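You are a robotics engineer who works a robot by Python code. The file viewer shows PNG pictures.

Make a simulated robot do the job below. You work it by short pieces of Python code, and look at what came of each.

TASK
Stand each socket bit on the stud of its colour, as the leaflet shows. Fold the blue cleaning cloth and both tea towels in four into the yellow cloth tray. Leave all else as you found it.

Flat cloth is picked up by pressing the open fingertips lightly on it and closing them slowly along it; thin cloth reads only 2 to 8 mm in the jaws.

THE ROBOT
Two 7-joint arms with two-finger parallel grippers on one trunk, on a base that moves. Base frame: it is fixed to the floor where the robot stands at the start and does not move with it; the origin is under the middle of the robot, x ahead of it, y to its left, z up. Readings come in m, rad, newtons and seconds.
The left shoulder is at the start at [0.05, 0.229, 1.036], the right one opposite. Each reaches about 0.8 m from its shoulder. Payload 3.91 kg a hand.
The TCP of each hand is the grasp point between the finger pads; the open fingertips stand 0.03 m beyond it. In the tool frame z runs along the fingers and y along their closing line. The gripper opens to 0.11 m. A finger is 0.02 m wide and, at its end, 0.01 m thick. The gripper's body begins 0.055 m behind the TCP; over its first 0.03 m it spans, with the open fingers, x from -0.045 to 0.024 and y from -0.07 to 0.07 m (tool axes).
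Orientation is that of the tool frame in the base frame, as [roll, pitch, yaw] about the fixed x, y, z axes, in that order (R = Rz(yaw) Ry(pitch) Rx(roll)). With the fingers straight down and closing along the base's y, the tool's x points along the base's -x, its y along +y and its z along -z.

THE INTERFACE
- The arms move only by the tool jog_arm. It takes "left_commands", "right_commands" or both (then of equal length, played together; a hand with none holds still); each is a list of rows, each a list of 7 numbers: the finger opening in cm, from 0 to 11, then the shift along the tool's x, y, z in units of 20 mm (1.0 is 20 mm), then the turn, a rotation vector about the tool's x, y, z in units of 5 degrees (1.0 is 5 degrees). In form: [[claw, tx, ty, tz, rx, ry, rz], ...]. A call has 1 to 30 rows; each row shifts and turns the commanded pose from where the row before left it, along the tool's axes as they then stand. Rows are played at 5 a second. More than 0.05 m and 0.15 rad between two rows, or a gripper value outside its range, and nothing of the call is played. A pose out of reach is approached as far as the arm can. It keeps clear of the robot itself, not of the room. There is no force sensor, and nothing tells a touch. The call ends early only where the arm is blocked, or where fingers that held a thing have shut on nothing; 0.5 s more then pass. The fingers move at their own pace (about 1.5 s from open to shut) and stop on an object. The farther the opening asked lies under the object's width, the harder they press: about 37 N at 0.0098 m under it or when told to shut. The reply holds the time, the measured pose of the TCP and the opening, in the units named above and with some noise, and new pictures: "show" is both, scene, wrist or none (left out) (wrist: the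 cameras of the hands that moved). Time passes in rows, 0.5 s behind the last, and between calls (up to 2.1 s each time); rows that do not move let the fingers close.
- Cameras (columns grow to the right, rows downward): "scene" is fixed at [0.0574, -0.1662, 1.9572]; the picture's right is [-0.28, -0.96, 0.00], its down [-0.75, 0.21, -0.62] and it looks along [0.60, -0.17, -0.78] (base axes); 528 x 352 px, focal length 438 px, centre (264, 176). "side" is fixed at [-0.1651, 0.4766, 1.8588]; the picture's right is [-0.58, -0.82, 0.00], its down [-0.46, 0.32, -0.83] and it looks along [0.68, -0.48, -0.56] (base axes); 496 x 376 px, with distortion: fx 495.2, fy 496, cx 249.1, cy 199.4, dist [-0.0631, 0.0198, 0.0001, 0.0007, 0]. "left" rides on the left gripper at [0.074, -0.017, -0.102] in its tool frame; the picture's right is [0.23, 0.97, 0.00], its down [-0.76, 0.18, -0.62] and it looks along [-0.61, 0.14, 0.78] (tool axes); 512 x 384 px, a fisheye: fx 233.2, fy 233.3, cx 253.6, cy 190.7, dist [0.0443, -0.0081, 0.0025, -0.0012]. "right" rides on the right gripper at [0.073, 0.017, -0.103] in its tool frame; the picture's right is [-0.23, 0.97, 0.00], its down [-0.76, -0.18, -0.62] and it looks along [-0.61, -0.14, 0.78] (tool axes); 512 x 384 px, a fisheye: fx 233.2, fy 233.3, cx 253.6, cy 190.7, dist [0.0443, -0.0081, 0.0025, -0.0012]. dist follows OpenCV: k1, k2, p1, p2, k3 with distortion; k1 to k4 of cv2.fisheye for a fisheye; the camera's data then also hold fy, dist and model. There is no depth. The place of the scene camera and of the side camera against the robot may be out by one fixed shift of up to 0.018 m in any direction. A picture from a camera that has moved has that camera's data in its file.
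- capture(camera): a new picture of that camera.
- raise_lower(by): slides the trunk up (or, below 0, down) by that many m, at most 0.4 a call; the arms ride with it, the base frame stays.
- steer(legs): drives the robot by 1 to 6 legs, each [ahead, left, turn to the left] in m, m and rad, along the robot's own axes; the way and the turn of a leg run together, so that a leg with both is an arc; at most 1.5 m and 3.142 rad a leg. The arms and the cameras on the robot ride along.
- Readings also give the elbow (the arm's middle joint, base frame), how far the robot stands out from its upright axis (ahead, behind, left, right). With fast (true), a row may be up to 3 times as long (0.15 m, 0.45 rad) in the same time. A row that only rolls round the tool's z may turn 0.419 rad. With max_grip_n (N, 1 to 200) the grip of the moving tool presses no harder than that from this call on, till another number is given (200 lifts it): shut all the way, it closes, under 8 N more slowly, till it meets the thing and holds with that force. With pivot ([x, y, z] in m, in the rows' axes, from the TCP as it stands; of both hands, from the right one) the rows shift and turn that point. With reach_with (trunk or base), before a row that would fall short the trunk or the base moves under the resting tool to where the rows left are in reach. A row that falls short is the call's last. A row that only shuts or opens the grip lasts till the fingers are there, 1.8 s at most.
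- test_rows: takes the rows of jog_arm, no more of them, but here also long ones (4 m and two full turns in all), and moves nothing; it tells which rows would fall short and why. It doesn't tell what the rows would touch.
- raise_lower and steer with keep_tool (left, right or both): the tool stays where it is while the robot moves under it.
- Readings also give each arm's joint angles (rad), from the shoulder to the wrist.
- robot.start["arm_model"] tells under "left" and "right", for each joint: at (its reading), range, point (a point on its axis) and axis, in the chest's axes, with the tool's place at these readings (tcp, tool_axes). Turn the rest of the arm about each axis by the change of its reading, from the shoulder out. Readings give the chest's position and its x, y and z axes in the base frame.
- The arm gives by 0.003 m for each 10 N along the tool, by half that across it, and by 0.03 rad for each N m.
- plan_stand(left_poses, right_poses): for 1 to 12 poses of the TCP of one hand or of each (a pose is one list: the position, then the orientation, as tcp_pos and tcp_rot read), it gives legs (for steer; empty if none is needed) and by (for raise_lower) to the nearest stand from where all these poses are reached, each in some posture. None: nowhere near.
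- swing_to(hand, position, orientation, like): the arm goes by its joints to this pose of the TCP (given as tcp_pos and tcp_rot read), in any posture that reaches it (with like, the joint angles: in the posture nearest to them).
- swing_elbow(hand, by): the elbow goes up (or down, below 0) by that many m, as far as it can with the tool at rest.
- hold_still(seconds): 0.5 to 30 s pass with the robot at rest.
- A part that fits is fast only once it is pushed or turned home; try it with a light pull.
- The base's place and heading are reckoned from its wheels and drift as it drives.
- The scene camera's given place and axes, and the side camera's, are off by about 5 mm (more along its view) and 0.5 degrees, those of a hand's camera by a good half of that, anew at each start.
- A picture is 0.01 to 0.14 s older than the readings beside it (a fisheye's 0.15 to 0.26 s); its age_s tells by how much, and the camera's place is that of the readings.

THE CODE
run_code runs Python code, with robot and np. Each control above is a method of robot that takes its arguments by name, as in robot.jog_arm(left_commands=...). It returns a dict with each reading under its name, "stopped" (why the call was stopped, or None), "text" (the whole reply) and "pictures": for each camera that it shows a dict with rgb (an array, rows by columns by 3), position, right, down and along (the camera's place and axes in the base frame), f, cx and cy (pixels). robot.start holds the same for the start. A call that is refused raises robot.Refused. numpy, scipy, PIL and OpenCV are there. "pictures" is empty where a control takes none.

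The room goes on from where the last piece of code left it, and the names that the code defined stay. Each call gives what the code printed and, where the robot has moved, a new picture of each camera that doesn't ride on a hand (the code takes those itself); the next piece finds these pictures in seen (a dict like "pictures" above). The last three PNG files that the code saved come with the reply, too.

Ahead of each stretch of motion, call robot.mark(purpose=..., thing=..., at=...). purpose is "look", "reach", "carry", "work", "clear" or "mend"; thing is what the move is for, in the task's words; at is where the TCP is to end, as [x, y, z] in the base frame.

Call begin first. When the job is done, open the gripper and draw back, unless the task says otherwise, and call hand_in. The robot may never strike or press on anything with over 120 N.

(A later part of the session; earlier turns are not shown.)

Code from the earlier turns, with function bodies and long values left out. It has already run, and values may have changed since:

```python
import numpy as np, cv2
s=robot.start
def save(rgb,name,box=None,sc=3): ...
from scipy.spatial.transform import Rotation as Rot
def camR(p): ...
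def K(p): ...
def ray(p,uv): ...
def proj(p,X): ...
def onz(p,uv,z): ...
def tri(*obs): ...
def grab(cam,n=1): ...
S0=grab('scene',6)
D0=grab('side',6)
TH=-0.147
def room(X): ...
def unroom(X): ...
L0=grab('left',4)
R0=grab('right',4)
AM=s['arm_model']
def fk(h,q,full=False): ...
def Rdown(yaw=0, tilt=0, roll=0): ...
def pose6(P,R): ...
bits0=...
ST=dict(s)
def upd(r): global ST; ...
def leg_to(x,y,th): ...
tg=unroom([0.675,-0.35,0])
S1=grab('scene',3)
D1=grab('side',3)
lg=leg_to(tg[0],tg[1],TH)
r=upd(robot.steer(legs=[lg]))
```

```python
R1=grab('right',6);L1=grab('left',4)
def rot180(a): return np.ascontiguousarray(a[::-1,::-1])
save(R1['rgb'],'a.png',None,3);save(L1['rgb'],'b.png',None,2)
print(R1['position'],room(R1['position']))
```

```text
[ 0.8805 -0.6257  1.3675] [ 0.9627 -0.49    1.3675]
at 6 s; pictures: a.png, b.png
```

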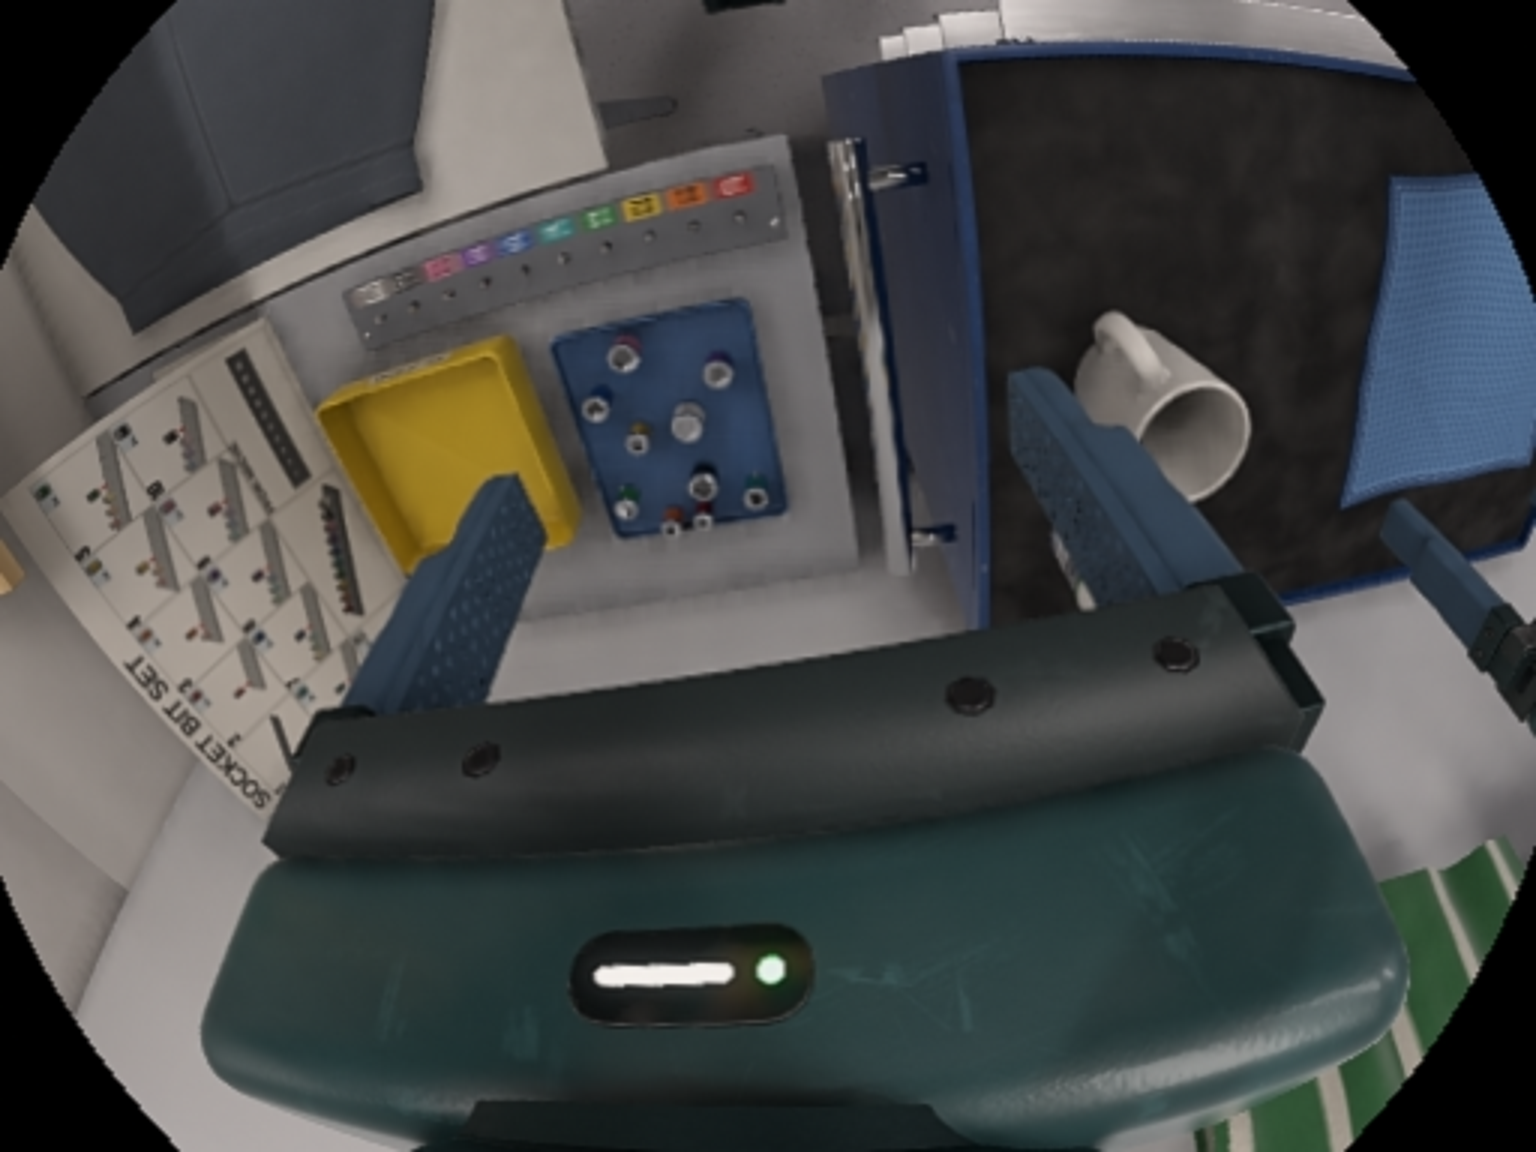

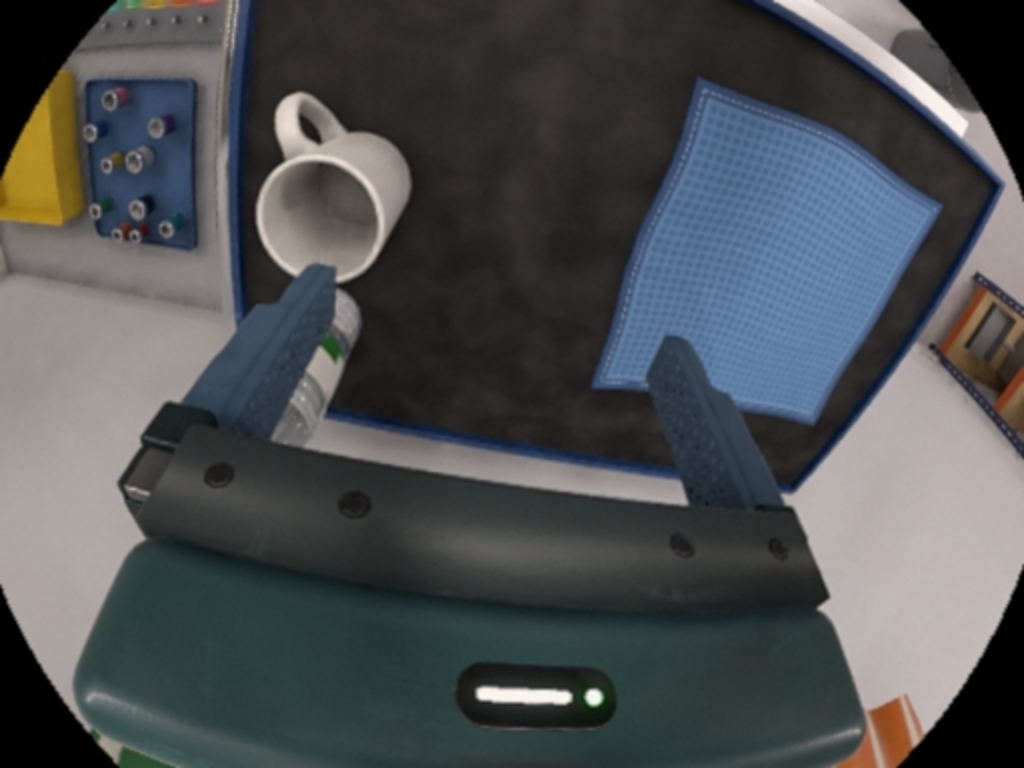

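```python
def ortho(p,O,ax,ay,w,h,res,interp=cv2.INTER_CUBIC):
    # picture of the plane O+i*ax+j*ay
    i,j=np.meshgrid(np.arange(int(w/res))*res,np.arange(int(h/res))*res)
    X=np.array(O)+i[...,None]*np.array(ax)+j[...,None]*np.array(ay)
    uv=proj(p,X.reshape(-1,3)).reshape(*i.shape,2).astype(np.float32)
    return np.clip(cv2.remap(p['rgb'].astype(np.float32),uv[...,0],uv[...,1],interp),0,255)
def top(p,u0,u1,v0,v1,z,res):
    # top view, wall up: left edge v0 (larger), top edge u1
    return ortho(p,unroom([u1,v0,z]),unroom([0,-1,0]),unroom([-1,0,0]),v0-v1,u1-u0,res)
def look(p,X,fov=0.5,n=900,up=(0,0,1)):
    a=np.array(X,float)-p['position'];a/=np.linalg.norm(a);rt=np.cross(a,up);rt/=np.linalg.norm(rt);dn=np.cross(a,rt)
    w=2*np.tan(fov/2)
    return ortho(p,p['position']+a-rt*w/2-dn*w/2,rt,dn,w,w,w/n)
save(look(R1,unroom([1.18,-1.08,0.96]),0.95,1200),'a.png',None,1)
save(np.hstack([top(R1,0.95,1.35,-0.45,-0.95,0.84,0.0006),top(L1,0.95,1.35,-0.45,-0.95,0.84,0.0006)]),'b.png',None,1)
def c3(x,y,sc=3): return ((x+0.5)/sc-0.5,(y+0.5)/sc-0.5)
bR={'red':(703,521),'orange':(671,529),'yellow':(638,442),'green':(626,509),'teal':(755,496),'blue':(596,409),'purple':(718,372),'pink':(624,357),'black':(703,486),'white':(687,424)}
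bL={'red':(137,235),'orange':(118,234),'yellow':(108,164),'green':(96,211),'teal':(167,229),'blue':(90,131),'purple':(157,126),'pink':(111,100),'black':(138,208),'white':(135,159)}
for k in bR:
    X,e=tri((R1,c3(*bR[k])),(L1,c3(*bL[k],2)));print(k,room(X),e)
for a,b in[((739,216),(203,18)),((693,226),(175,20)),((649,235),(149,22)),((606,246),(126,23))]:
    X,e=tri((R1,c3(*a)),(L1,c3(*b,2)));print(room(X),e)
```

```text
red [ 1.3131 -0.6206  0.8381] [array([0.1, 2.1]), array([ 0.7, -2.2])]
orange [ 1.3129 -0.6512  0.8419] [array([0.1, 2.1]), array([ 0.7, -2.2])]
yellow [ 1.2193 -0.6532  0.8416] [array([0.1, 2.4]), array([ 0.9, -2.4])]
green [ 1.2827 -0.6854  0.8422] [array([0.1, 2.4]), array([ 0.8, -2.4])]
teal [ 1.298  -0.5679  0.8385] [array([0.1, 2.6]), array([ 0.9, -2.7])]
blue [ 1.1779 -0.6766  0.8459] [array([0. , 2.1]), array([ 0.8, -2.1])]
purple [ 1.1718 -0.5704  0.8419] [array([-0. ,  2.2]), array([ 0.9, -2.3])]
pink [ 1.1411 -0.6404  0.8428] [array([0. , 2.3]), array([ 0.9, -2.3])]
black [ 1.2744 -0.61    0.8413] [array([0. , 2.1]), array([ 0.8, -2.2])]
white [ 1.2121 -0.6074  0.8413] [array([0. , 2.2]), array([ 0.8, -2.3])]
[ 1.055  -0.5267  0.8225] [array([-0.1,  1.7]), array([ 0.7, -1.7])]
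[ 1.0551 -0.5622  0.8246] [array([-0.1,  2.1]), array([ 0.9, -2.1])]
[ 1.0543 -0.5963  0.8278] [array([-0.1,  2.6]), array([ 1. , -2.6])]
[ 1.0533 -0.6305  0.8289] [array([-0. ,  2.4]), array([ 0.9, -2.4])]
at 6 s; pictures: a.png, b.png
```

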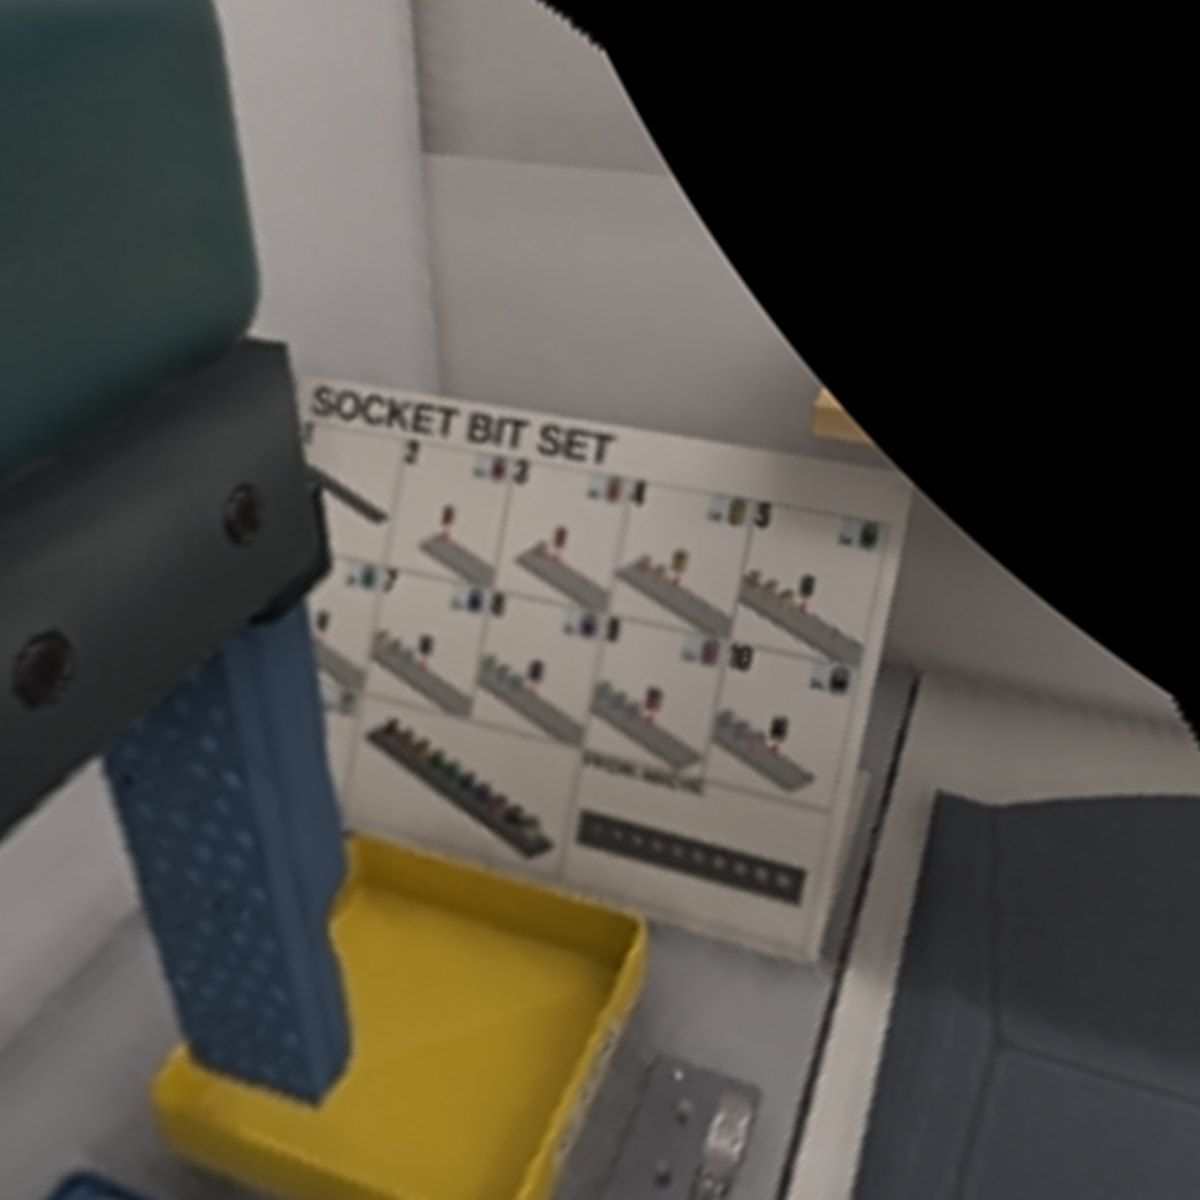

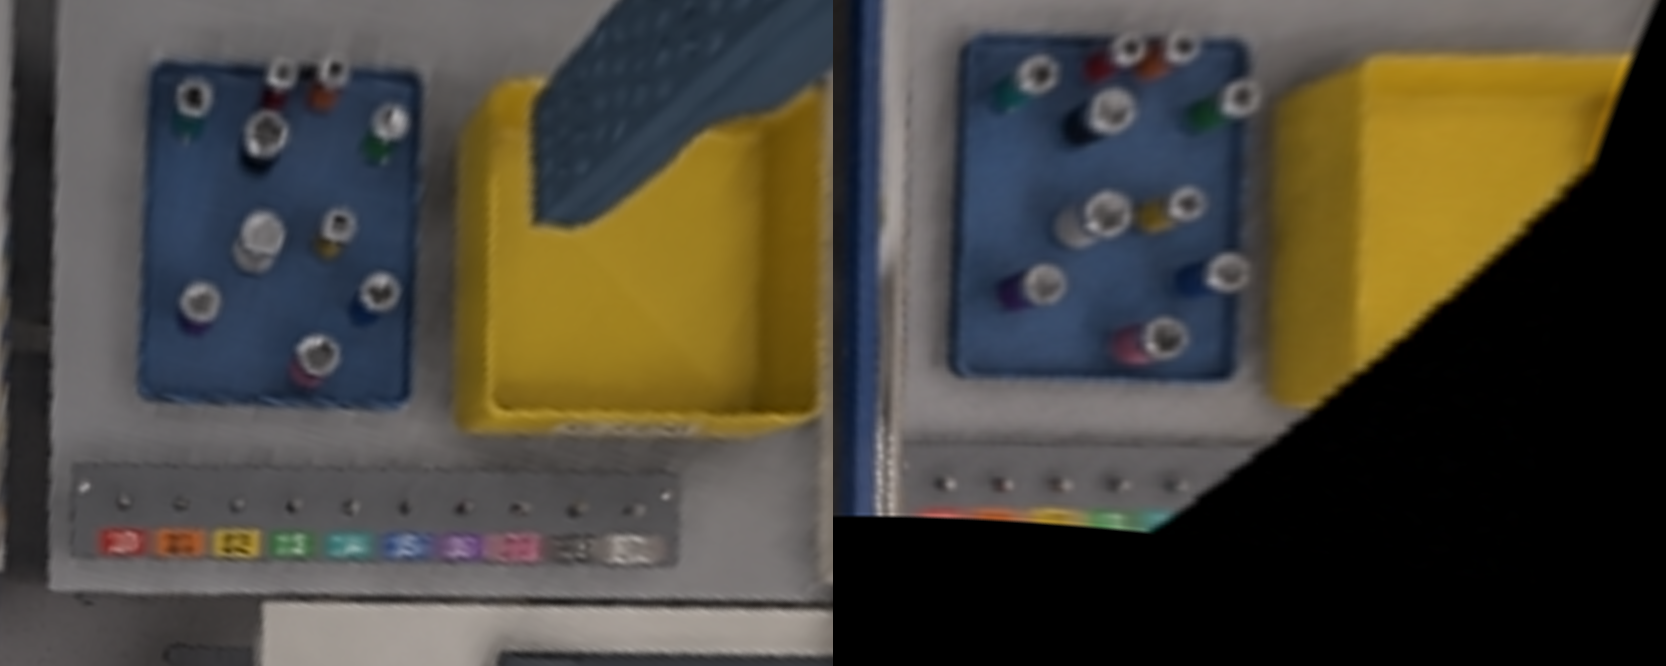

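```python
S2=grab('scene',4);D2=grab('side',4)
save(S2['rgb'],'a.png',(200,200,440,352),6);save(D2['rgb'],'b.png',(220,220,440,376),6)
print('cab FR by right cam',room(onz(R1,c3(950,48),0.99)),'cloth FR',room(onz(R1,c3(1391,178),0.985)),room(onz(L1,c3(700,79,2),0.985)))
print(room(tri((R1,c3(1391,178)),(L1,c3(700,79,2)))[0]),room(tri((R1,c3(1341,506)),(L1,c3(592,387,2)))[0]))
print('chest',room(ST['chest position']))
```

```text
cab FR by right cam [ 0.956  -0.3931  0.99  ] cloth FR [ 1.0335 -0.0939  0.985 ] [ 1.0408 -0.0774  0.985 ]
[ 1.0385 -0.0678  0.9596] [ 1.3208 -0.0545  0.9617]
chest [ 0.6508 -0.343   1.1352]
at 6 s; pictures: a.png, b.png
```

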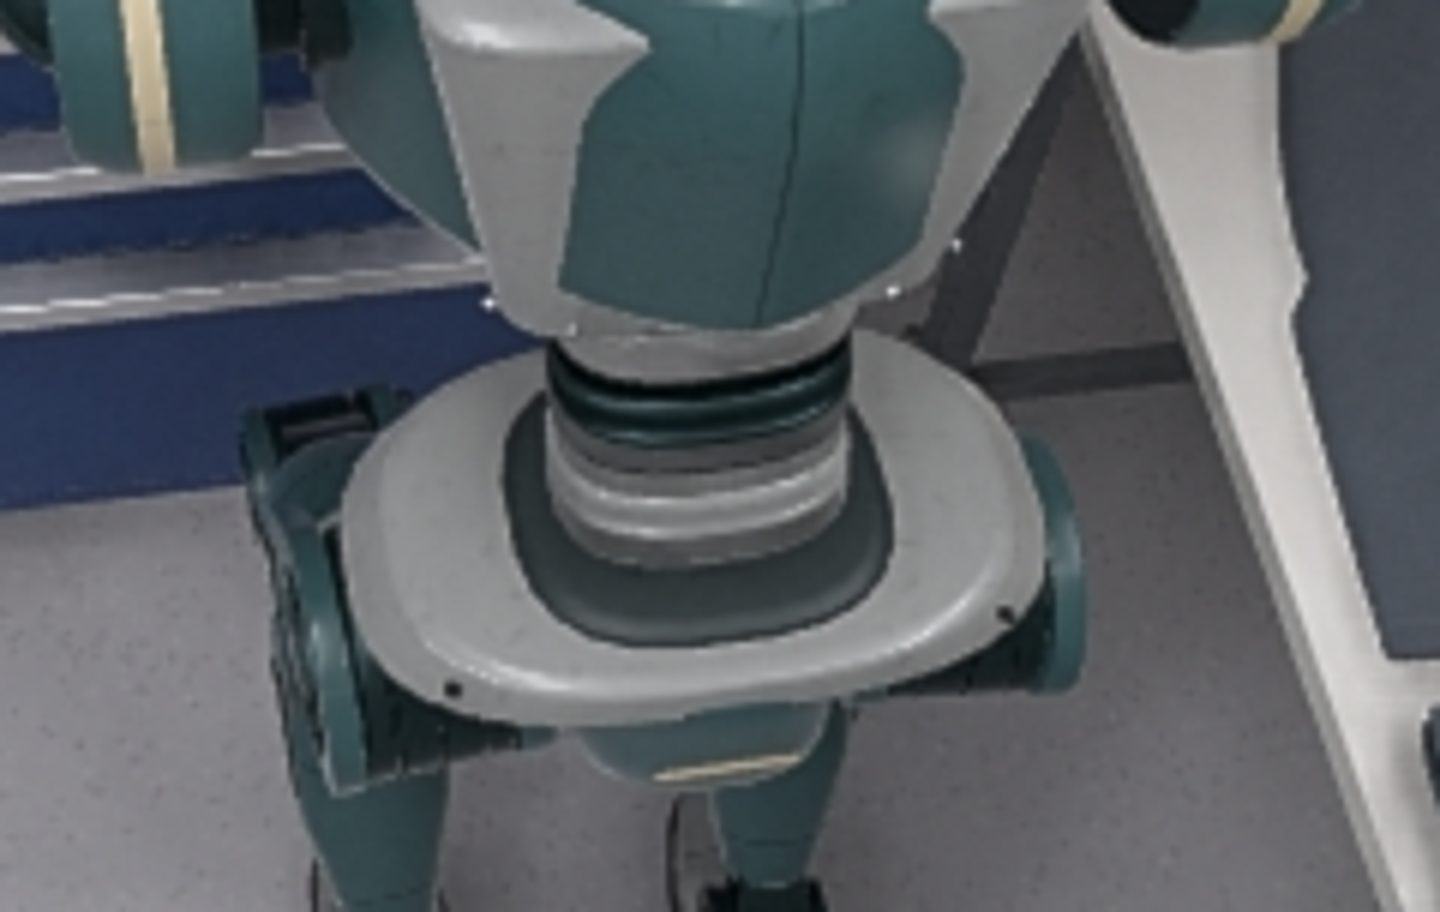

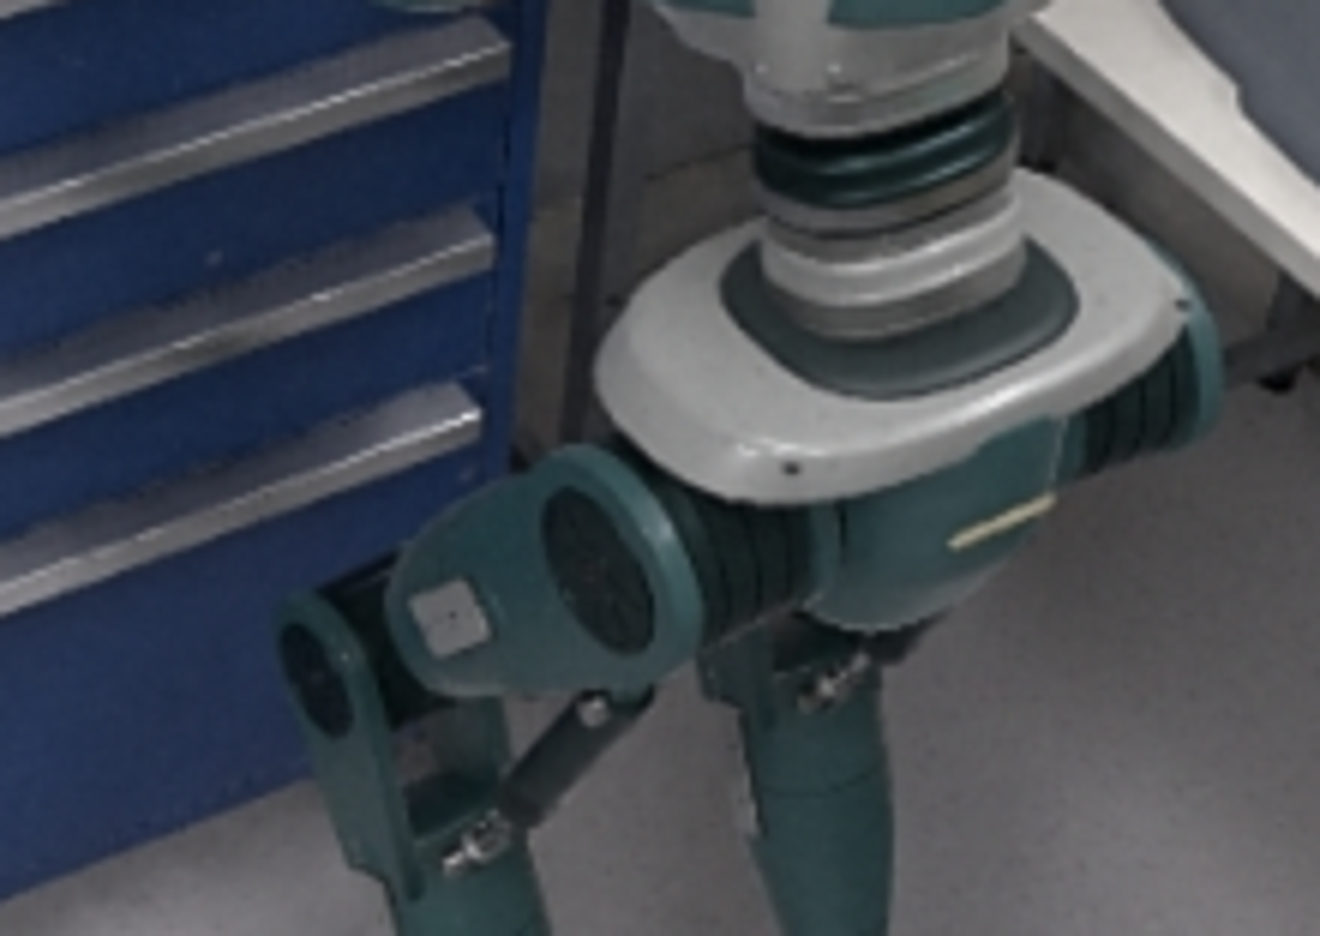

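```python
def cc(x,y,box,sc): return (box[0]+(x+0.5)/sc-0.5,box[1]+(y+0.5)/sc-0.5)
for n,a,b in[('knee top',(253,412),(295,595)),('bolt',(453,690),(792,468)),('bolt2',(1006,613),(1183,303))]:
    X,e=tri((S2,cc(*a,(200,200),6)),(D2,cc(*b,(220,220),6)));print(n,room(X),e)
def onv(p,uv,v):
    d=room(ray(p,uv));o=room(p['position']);return o+d*(v-o[1])/d[1]
def onu(p,uv,u):
    d=room(ray(p,uv));o=room(p['position']);return o+d*(u-o[0])/d[0]
for v in(-0.17,-0.19,-0.21):
    print(v,'knee c',onv(D2,cc(320,680,(220,220),6),v),'front',onv(D2,cc(275,640,(220,220),6),v),'hip',onv(D2,cc(598,570,(220,220),6),v))
print('handle',[room(tri((S0,a),(D0,b))[0]) for a,b in[((97.5,184),(140,240)),((134,259),(189,327))]])
for tilt in(0,0.2,0.4):
  for yaw in (-1.57,-2.3):
    print(tilt,yaw,robot.plan_stand(right_poses=[pose6(unroom([1.30,-0.65,0.86]),Rdown(TH+yaw,0,0) if tilt==0 else Rot.from_rotvec(unroom([0,-tilt,0])).as_matrix()@Rdown(TH+yaw))])['text'])
```

```text
knee top [ 0.8126 -0.1671  0.5251] [array([-1.4, -1.9]), array([1.9, 1.5])]
bolt [ 0.4885 -0.2337  0.8929] [array([-1.6, -2.2]), array([2.2, 1.4])]
bolt2 [ 0.4917 -0.4701  0.8918] [array([-2. , -2.4]), array([2.4, 1.3])]
-0.17 knee c [ 0.7984 -0.17    0.4715] front [ 0.8542 -0.17    0.4505] hip [ 0.5475 -0.17    0.8072]
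-0.19 knee c [ 0.8318 -0.19    0.4265] front [ 0.8895 -0.19    0.4048] hip [ 0.5728 -0.19    0.7731]
-0.21 knee c [ 0.8653 -0.21    0.3815] front [ 0.9247 -0.21    0.3592] hip [ 0.5981 -0.21    0.739 ]
handle [array([0.911 , 0.2221, 0.9551]), array([0.7695, 0.1563, 0.7139])]
0 -1.57 legs: [[-0.075, 0.0, 0.0], [0.0, 0.0, 1.047]]
by: -0.1
0 -2.3 legs: [[-0.075, 0.0, 0.0], [0.0, 0.0, 1.047]]
by: -0.1
0.2 -1.57 legs: []
by: -0.1
0.2 -2.3 legs: []
by: -0.1
0.4 -1.57 legs: []
by: -0.1
0.4 -2.3 legs: []
by: -0.1
at 6 s; pictures: scene, side
```

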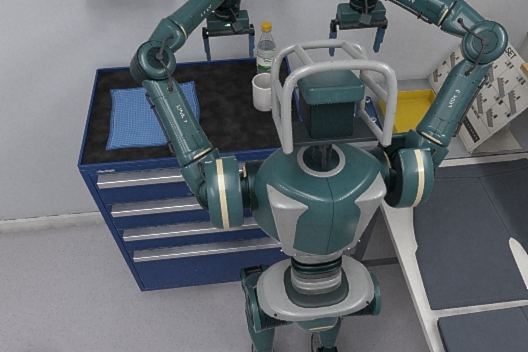

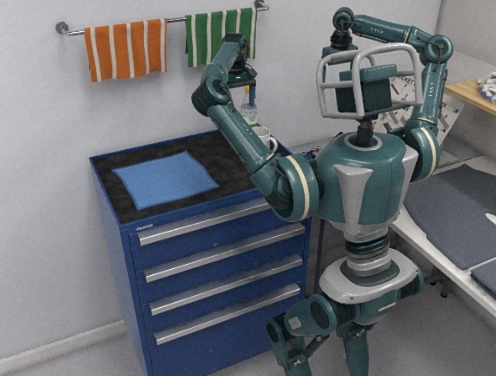

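```python
robot.mark(purpose='reach',thing='red socket bit',at=[float(x) for x in unroom([1.065,-0.39,1.265])])
r=upd(robot.steer(legs=[[0,0,0.29]]));print(r['text'])
R2=grab('right',6);L2=grab('left',4)
save(R2['rgb'],'a.png',None,3)
print(room(ST['right_tcp_pos']),room(ST['chest position']))
```

```text
time: 7.4
left_tcp_pos: [1.0565, -0.2072, 1.207]
left_tcp_rot: [-3.135, 0.007, -2.993]
left_finger_gap: 0.1099
left_joint angles: [2.377, 0.415, -2.047, 1.253, -0.857, 1.712, -2.433]
left_elbow: [0.7972, -0.0623, 1.3391]
right_tcp_pos: [0.9978, -0.543, 1.265]
right_tcp_rot: [3.14, 0.003, -2.99]
right_finger_gap: 0.1099
right_joint angles: [2.705, 0.539, -2.117, 1.543, -0.663, 1.768, -2.316]
right_elbow: [0.8239, -0.7769, 1.3803]
trunk travel left (down, up): [-0.355, 0.148]
robot x, y, heading: [0.5908, -0.4352, 0.151]
stands out: [0.54, 0.3, 0.41, 0.45]
chest position: [0.5939, -0.435, 1.1352]
chest axes: [[0.9883, 0.1523, 0.0], [-0.1523, 0.9883, 0.0003], [0.0001, -0.0003, 1.0]]
[ 1.0666 -0.391   1.265 ] [ 0.6512 -0.3433  1.1352]
at 7 s; pictures: scene, side, a.png
```

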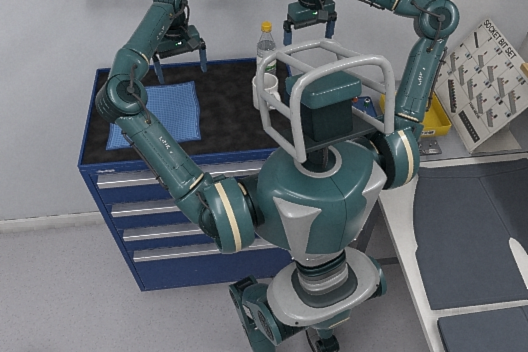

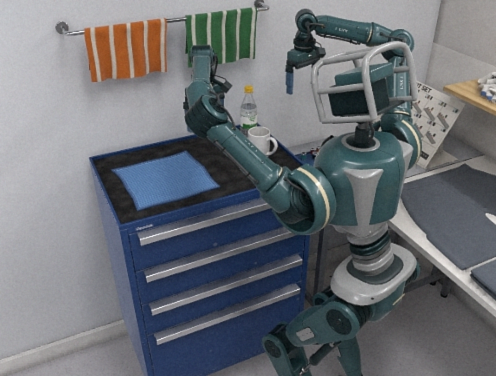

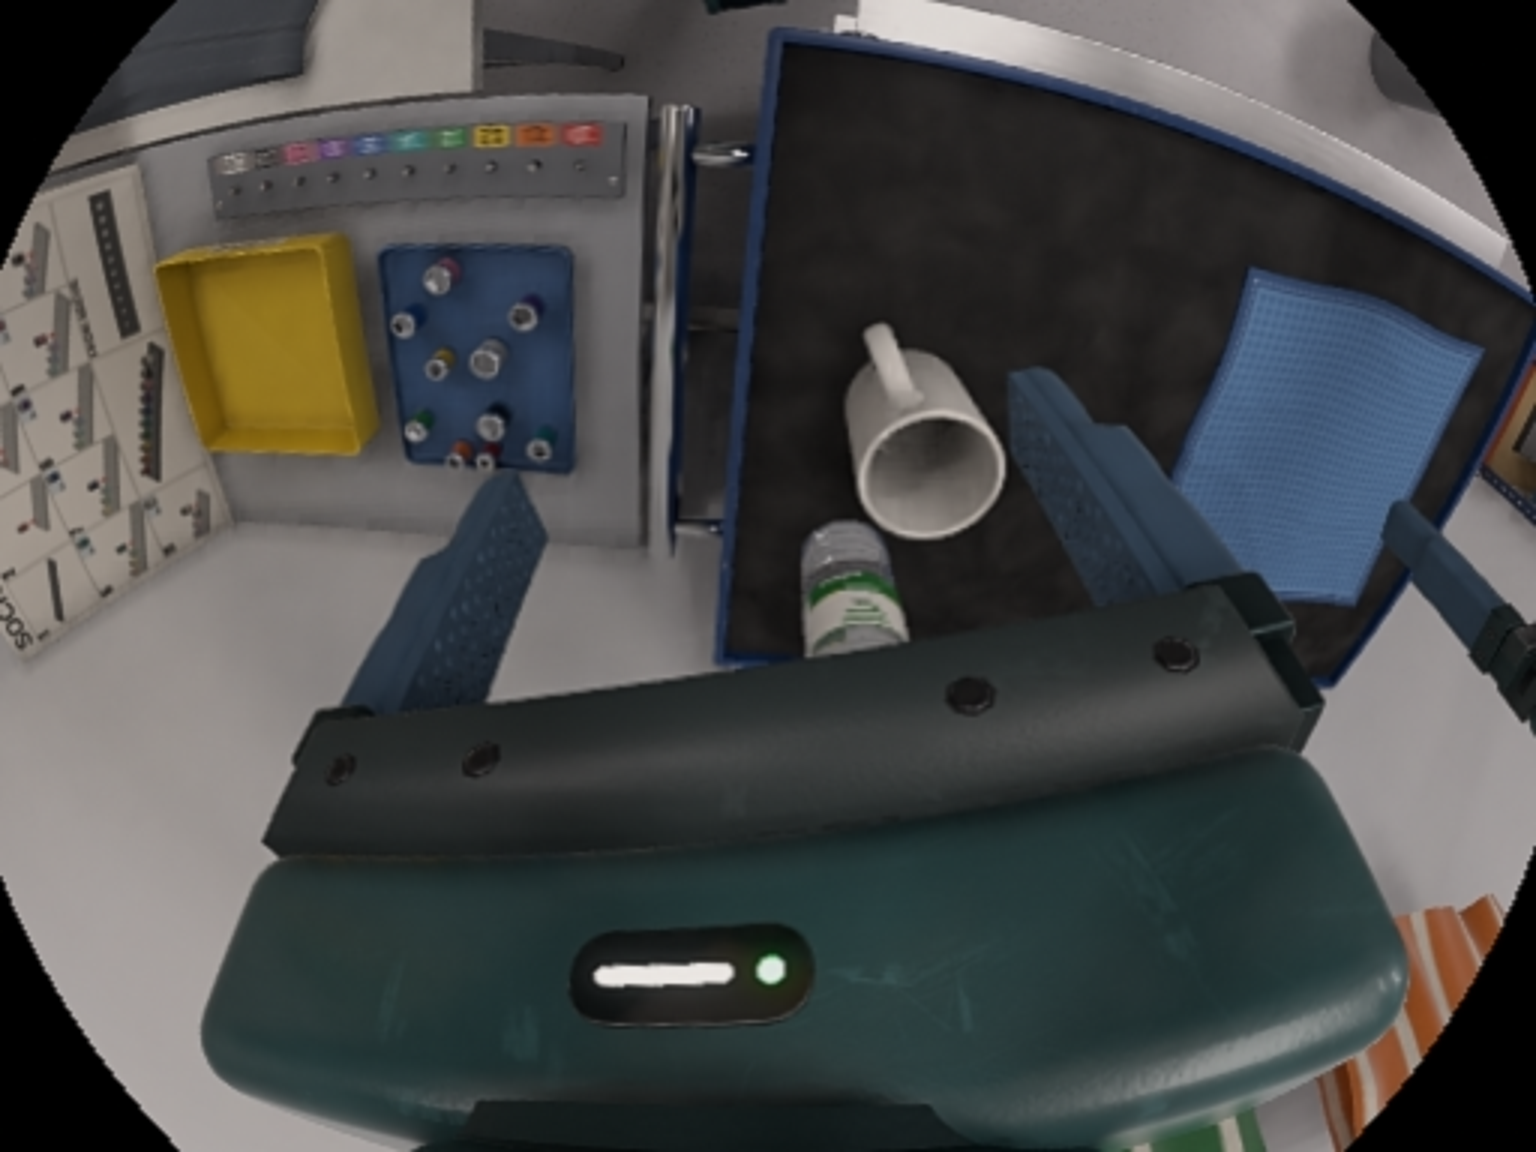

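```python
from scipy.spatial.transform import Slerp
from scipy.ndimage import gaussian_filter1d
def cur(h):
    return np.array(ST[h+'_tcp_pos'],float),Rot.from_euler('xyz',ST[h+'_tcp_rot']).as_matrix()
def RR(psi,tilt=0,roll=0): return Rdown(TH+np.radians(psi),np.radians(tilt),np.radians(roll))
def dense(P0,R0,g0,wps,n=60):
    Ps=[P0];Rs=[R0];gs=[g0]
    for P,R,g in wps:
        Pa,Ra,ga=Ps[-1],Rs[-1],gs[-1];rv=Rot.from_matrix(Ra.T@R).as_rotvec()
        for t in np.linspace(0,1,n+1)[1:]:
            Ps.append(Pa+(np.array(P)-Pa)*t);Rs.append(Ra@Rot.from_rotvec(rv*t).as_matrix());gs.append(ga+(g-ga)*t)
    return np.array(Ps),Rot.from_matrix(np.array(Rs)),np.array(gs)
def plan(tracks,step=0.04,rstep=0.14,smooth=0.7,ease=True,n=None):
    # tracks: {hand:(P0,R0,g0,wps)} with equal numbers of waypoints; gives {hand:[(P,R,g)...]}
    D={h:dense(*t) for h,t in tracks.items()}
    ds=np.max([np.maximum(np.linalg.norm(np.diff(P,axis=0),axis=1)/step,(R[:-1].inv()*R[1:]).magnitude()/rstep) for P,R,g in D.values()],0)+1e-5
    S=np.r_[0,np.cumsum(ds)];T=S[-1]
    if n is None:
        n=max(1,int(np.ceil(T+(1.0 if ease and T>1 else 0))))
    w=np.ones(n)
    if ease and n>2: w[0]=w[-1]=0.5
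    sk=np.r_[0,np.cumsum(w)]/w.sum()*T
    out={}
    for h,(P,R,g) in D.items():
        su=np.linspace(0,T,600);Pu=np.array([np.interp(su,S,P[:,i]) for i in range(3)]).T
        if smooth>0:
            sg=min(smooth/(T/599),150);m=599
            pad=np.vstack([2*Pu[0]-Pu[m:0:-1],Pu,2*Pu[-1]-Pu[-2:-m-2:-1]])
            Pu=gaussian_filter1d(pad,sg,axis=0,truncate=3)[m:m+600]
        Pk=np.array([np.interp(sk,su,Pu[:,i]) for i in range(3)]).T
        Rk=Slerp(S,R)(np.clip(sk,0,T)).as_matrix();gk=np.interp(sk,S,g)
        out[h]=list(zip(Pk,Rk,gk))
    return out
def torows(seq):
    rows=[]
    for (Pa,Ra,_),(Pb,Rb,g) in zip(seq[:-1],seq[1:]):
        rows.append([float(np.clip(g*100,0,11))]+[float(x) for x in Ra.T@(Pb-Pa)/0.02]+[float(x) for x in np.degrees(Rot.from_matrix(Ra.T@Rb).as_rotvec())/5])
    return rows
GAP={'left':0.11,'right':0.11}
def W(u,v,z,psi,g,tilt=0,roll=0): return (unroom([u,v,z]),RR(psi,tilt,roll),g)
def mkrows(left=None,right=None,start=None,**kw):
    tr={}
    for h,w in(('left',left),('right',right)):
        if w is not None: tr[h]=((*cur(h),GAP[h]) if not start or h not in start else start[h])+(w,)
    pl=plan(tr,**kw);return {h+'_commands':torows(q) for h,q in pl.items()}
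def rep(h):
    P,R=cur(h);Rr=Rot.from_euler('z',-TH).as_matrix()@R@np.diag([-1.,1,-1]);e=Rot.from_matrix(Rr).as_euler('xyz',degrees=True)
    print(h,room(P),'psi %.1f tilt %.2f roll %.2f'%(e[2],-e[1],e[0]),'gap',ST[h+'_finger_gap'],'q',ST[h+'_joint angles'],'elb',room(ST[h+'_elbow']).round(2),'chest z',ST['chest position'][2])
def play(rows,quiet=False,**kw):
    n=len(next(iter(rows.values())))
    for i in range(0,n,30):
        r=upd(robot.jog_arm(**{k:v[i:i+30] for k,v in rows.items()},**kw))
        if r.get('stopped'): print(r['text']);break
    for k,v in rows.items():
        h=k.split('_')[0];GAP[h]=v[-1][0]/100
        if not quiet: rep(h)
    return r
def go(left=None,right=None,jog={},**kw): return play(mkrows(left,right,**kw),**jog)
def mark(p,t,X): robot.mark(purpose=p,thing=t,at=[float(x) for x in unroom(X)])
wp=[W(1.10,-0.64,1.08,-90,0.07),W(1.22,-0.65,1.0,-170,0.05),W(1.30,-0.62,0.93,-233,0.035)]
rows=mkrows(right=wp,step=0.2,rstep=0.5);print(len(rows['right_commands']))
print(robot.test_rows(**rows)['text'])
for k,(a,b) in {'red':((703,521),(486,462)),'orange':((671,529),(456,461)),'pink':((624,357),(437,279)),'stud1':((739,216),(581,166)),'stud10':((381,318),(235,191)),'bar near':((845,145),(680,108)),'bar far':((900,568),(661,553))}.items():
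    X,e=tri((R1,c3(*a)),(R2,c3(*b)));print(k,room(X),e)
```

```text
10
every row is in reach
red [ 1.2894 -0.6127  0.8634] [array([-0. , -0.2]), array([-0.1,  0.1])]
orange [ 1.2924 -0.6432  0.8599] [array([ 0. , -0.6]), array([-0.2,  0.6])]
pink [ 1.1277 -0.6323  0.8643] [array([ 0. , -0.3]), array([-0.1,  0.3])]
stud1 [ 1.0507 -0.5253  0.8256] [array([-0., -0.]), array([-0.,  0.])]
stud10 [ 1.0435 -0.8335  0.8324] [array([ 0. , -0.6]), array([-0.2,  0.6])]
bar near [ 1.0055 -0.4453  0.9022] [array([ 0. , -0.4]), array([-0.2,  0.4])]
bar far [ 1.3327 -0.4532  0.921 ] [array([-0. ,  0.2]), array([ 0. , -0.3])]
at 7 s; pictures: scene, side
```

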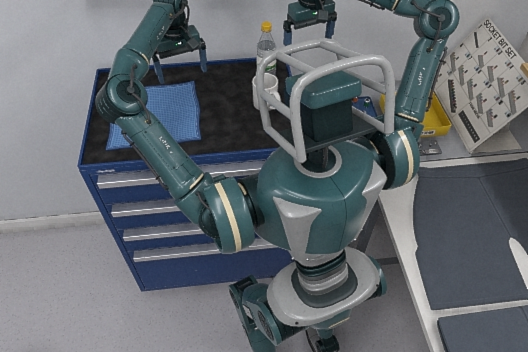

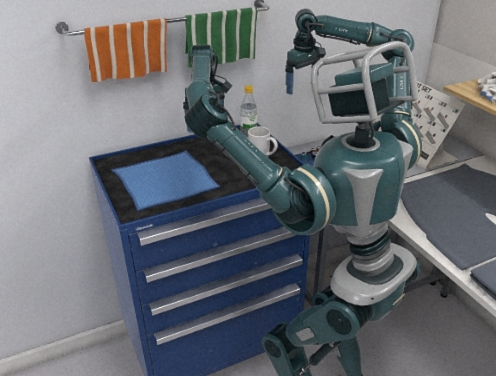

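```python
VIEWS={}
def shot(name,cam='right',n=5):
    p=grab(cam,n);p['tcp']=cur(cam);p['gap']=ST[cam+'_finger_gap'];VIEWS[name]=p;return p
mark('reach','red socket bit',[1.29,-0.612,0.93])
go(right=[W(1.09,-0.60,1.09,-70,0.07)])
A=shot('A');save(A['rgb'],'a.png',None,3)
go(right=[W(1.17,-0.63,0.975,-160,0.05)])
B=shot('B');save(B['rgb'],'b.png',None,3)
```

```text
right [ 1.09   -0.5998  1.0896] psi -70.0 tilt -0.11 roll -0.02 gap 0.0689 q [2.602, 1.372, -2.204, 2.019, -1.237, 1.834, -0.986] elb [ 0.9  -0.82  1.19] chest z 1.1346
right [ 1.17   -0.6304  0.9757] psi -160.3 tilt -0.17 roll 0.09 gap 0.0499 q [2.196, 1.342, -2.197, 1.792, -1.447, 1.525, 0.361] elb [ 0.93 -0.81  1.18] chest z 1.1355
at 13 s; pictures: scene, side, a.png, b.png
```

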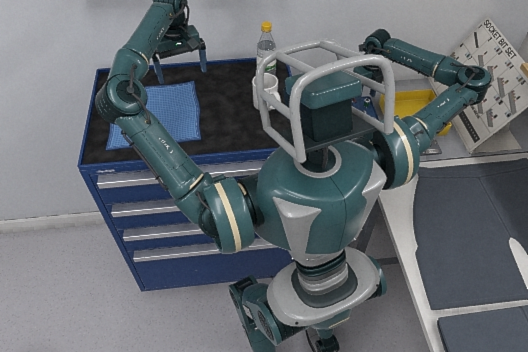

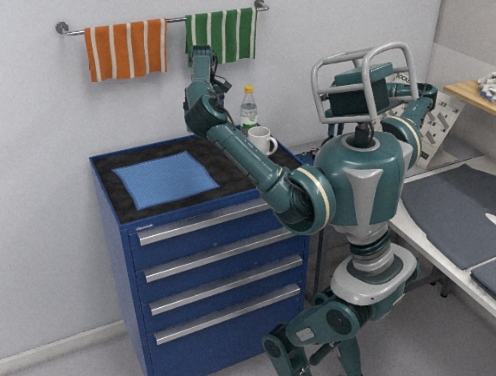

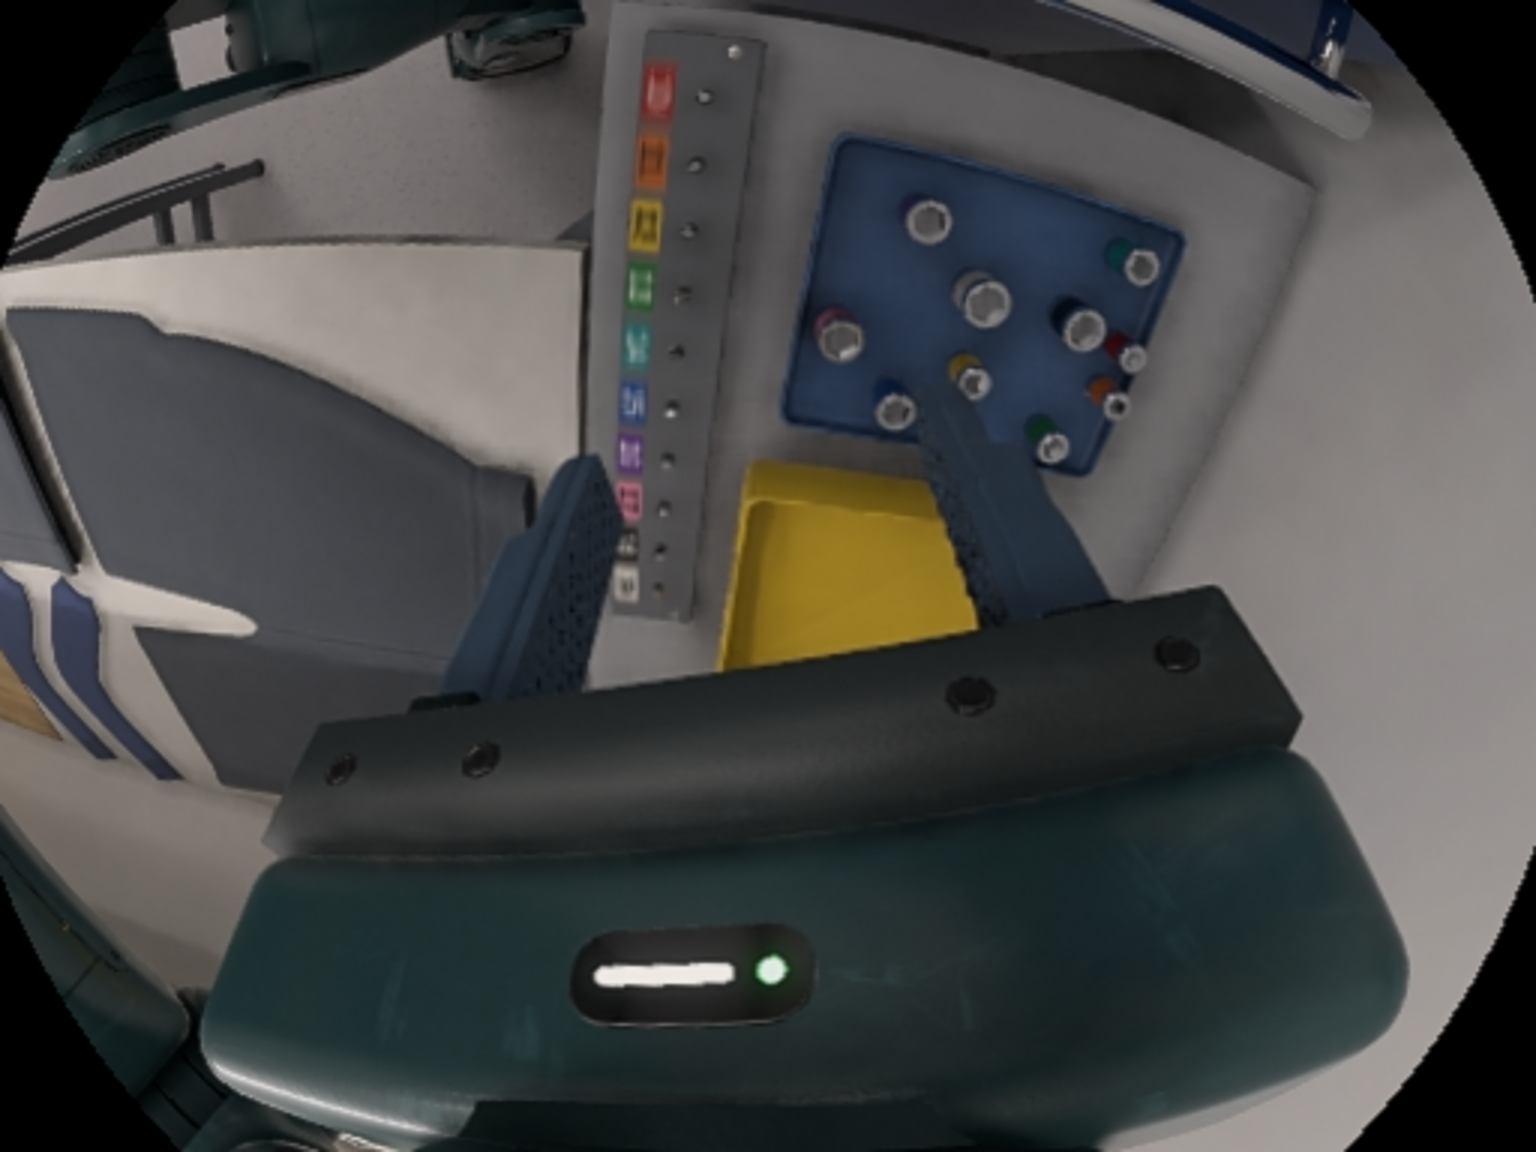

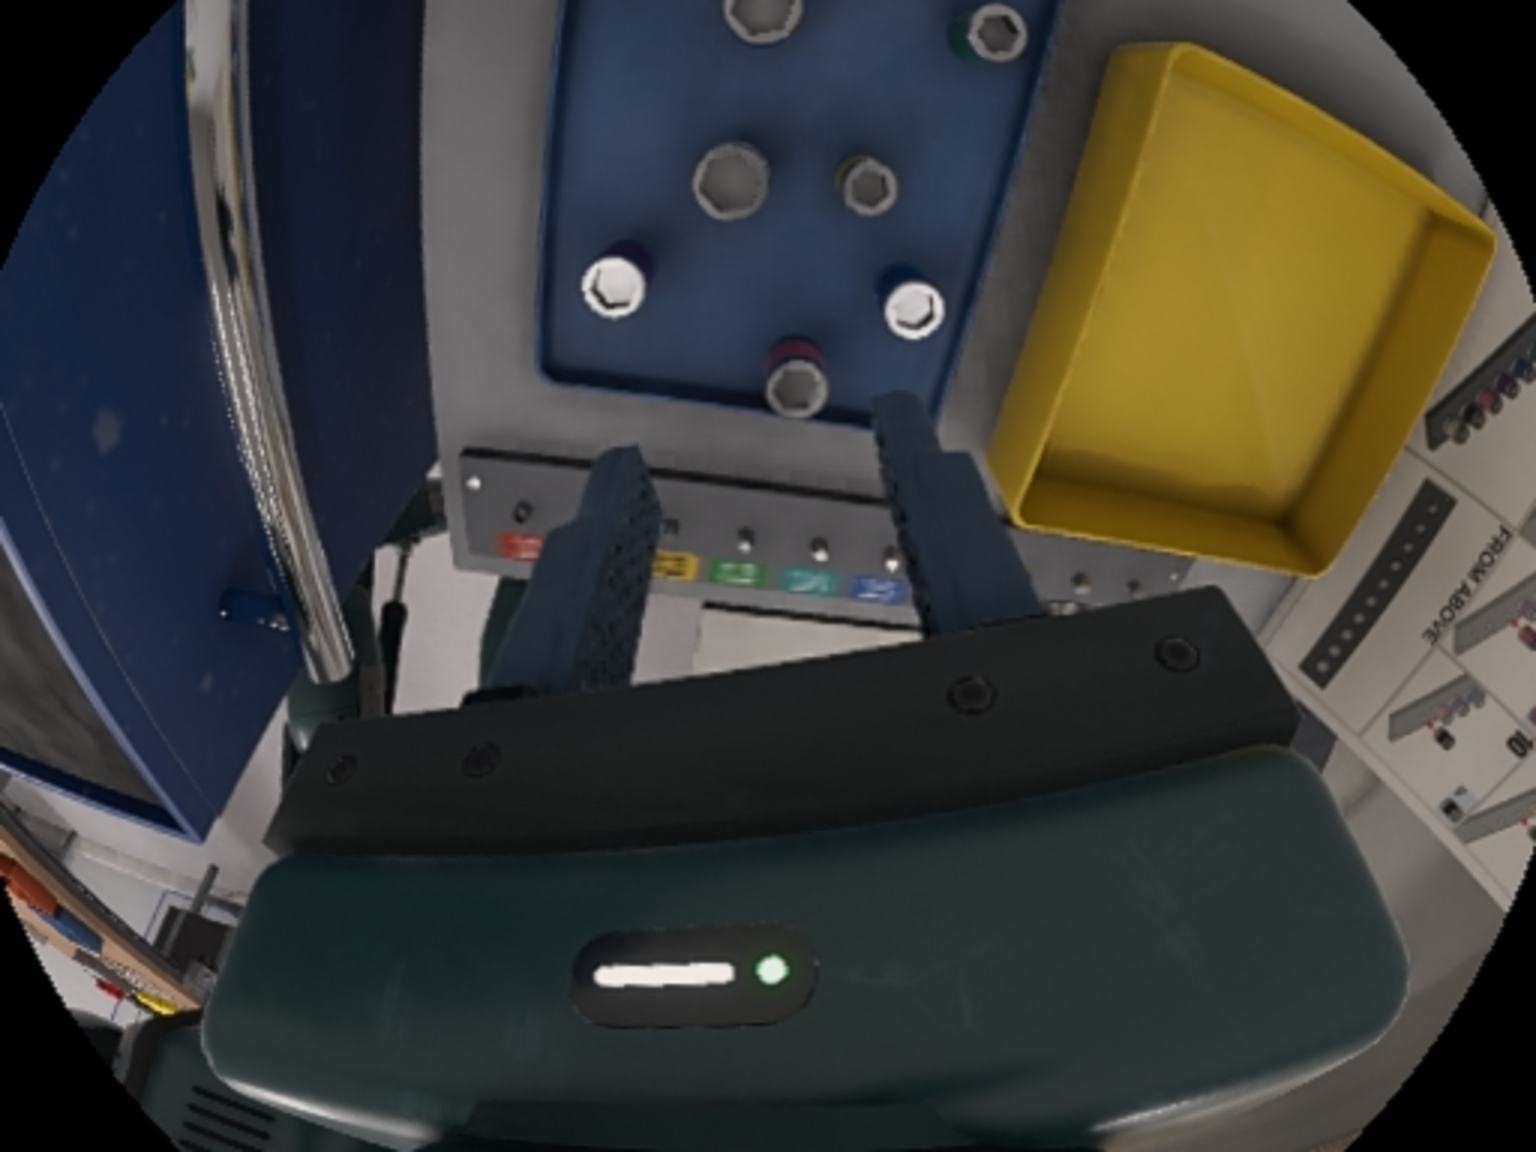

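```python
R2['tcp']=(np.array([0.9978,-0.543,1.265]),Rot.from_euler('xyz',[3.14,0.003,-2.99]).as_matrix());VIEWS['R2']=R2
bA={'red':(1132,357),'orange':(1116,405),'yellow':(975,383),'green':(1052,447),'teal':(1142,267),'blue':(895,411),'purple':(928,222),'pink':(841,341),'black':(1084,330),'white':(986,303)}
bB={'yellow':(869,186),'green':(997,33),'blue':(914,310),'purple':(614,287),'pink':(797,387),'white':(731,182)}
b2={'red':(486,462),'orange':(456,461),'yellow':(437,369),'green':(417,431),'teal':(539,448),'blue':(403,324),'purple':(523,316),'pink':(437,279),'black':(491,427),'white':(486,362)}
sA=[(704,97),(695,165),(688,231),(683,294),(677,352),(672,408),(668,460),(664,508),(661,551),(659,589)]
s2=[(581,166),(535,166),(491,167),(449,169),(409,171),(370,174),(334,178),(299,182),(266,186),(235,191)]
sB={0:(523,511),3:(745,540),4:(820,548),5:(893,558),8:(1081,581)}
for k in bA:
    o=[(A,c3(*bA[k])),(R2,c3(*b2[k]))]+([(B,c3(*bB[k]))] if k in bB else [])
    X,e=tri(*o);print(k,room(X),e)
for i in range(10):
    o=[(A,c3(*sA[i])),(R2,c3(*s2[i]))]+([(B,c3(*sB[i]))] if i in sB else [])
    X,e=tri(*o);print(i,room(X),e)
save(np.hstack([top(p,1.08,1.33,-0.52,-0.72,0.858,0.0004) for p in(R2,A,B)]),'a.png',None,1)
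save(B['rgb'],'b.png',(140,100,330,210),8)
save(A['rgb'],'c.png',(190,0,280,215),6)
```

```text
red [ 1.3033 -0.6226  0.8407] [array([-0.4, -0.3]), array([-0.1,  0.3])]
orange [ 1.3054 -0.6539  0.838 ] [array([-0.7, -0.6]), array([-0.2,  0.6])]
yellow [ 1.2198 -0.6624  0.8251] [array([-0.9, -0.1]), array([-0.1,  0.5]), array([-0.4, -0.3])]
green [ 1.2825 -0.6963  0.8224] [array([-0.8, -0.1]), array([-0.4,  0.4]), array([-1.1, -0.9])]
teal [ 1.2895 -0.5712  0.84  ] [array([-1.2, -0.7]), array([-0.2,  0.8])]
blue [ 1.1771 -0.6873  0.8258] [array([-0.9,  0.2]), array([0.2, 0.5]), array([-0.1, -0.1])]
purple [ 1.1726 -0.5771  0.8255] [array([-0.7,  0. ]), array([0.3, 0.5]), array([0.4, 0.3])]
pink [ 1.139  -0.6495  0.8249] [array([-0.7, -0.1]), array([0.4, 0.5]), array([0.6, 0.4])]
black [ 1.2726 -0.6161  0.8319] [array([-0.6, -0.3]), array([-0.1,  0.4])]
white [ 1.2144 -0.6155  0.8232] [array([-0.9,  0.1]), array([0.2, 0.5]), array([-0.1, -0. ])]
0 [ 1.0533 -0.5295  0.8035] [array([ 0.4, -0.2]), array([0.4, 0.1]), array([0.8, 0.7])]
1 [ 1.0517 -0.566   0.8077] [array([-0.1,  0. ]), array([0. , 0.1])]
2 [ 1.051  -0.6023  0.8071] [array([-0.1,  0.1]), array([0.1, 0.1])]
3 [ 1.0508 -0.6379  0.8068] [array([-0.2, -0.2]), array([0.2, 0.2]), array([0.5, 0.3])]
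4 [ 1.0495 -0.6741  0.8055] [array([-0.3,  0.1]), array([0.2, 0.2]), array([0.2, 0.1])]
5 [ 1.0485 -0.7105  0.806 ] [array([-0.4,  0.2]), array([0.1, 0.2]), array([-0.1, -0.1])]
6 [ 1.048  -0.7496  0.8006] [array([ 0., -0.]), array([-0.,  0.])]
7 [ 1.047  -0.7861  0.8011] [array([ 0. , -0.2]), array([-0.1,  0. ])]
8 [ 1.0458 -0.8179  0.8066] [array([-0.4, -0.3]), array([0. , 0.3]), array([0.3, 0.1])]
9 [ 1.0454 -0.8606  0.798 ] [array([-0. ,  0.1]), array([0., 0.])]
at 13 s; pictures: a.png, b.png, c.png
```

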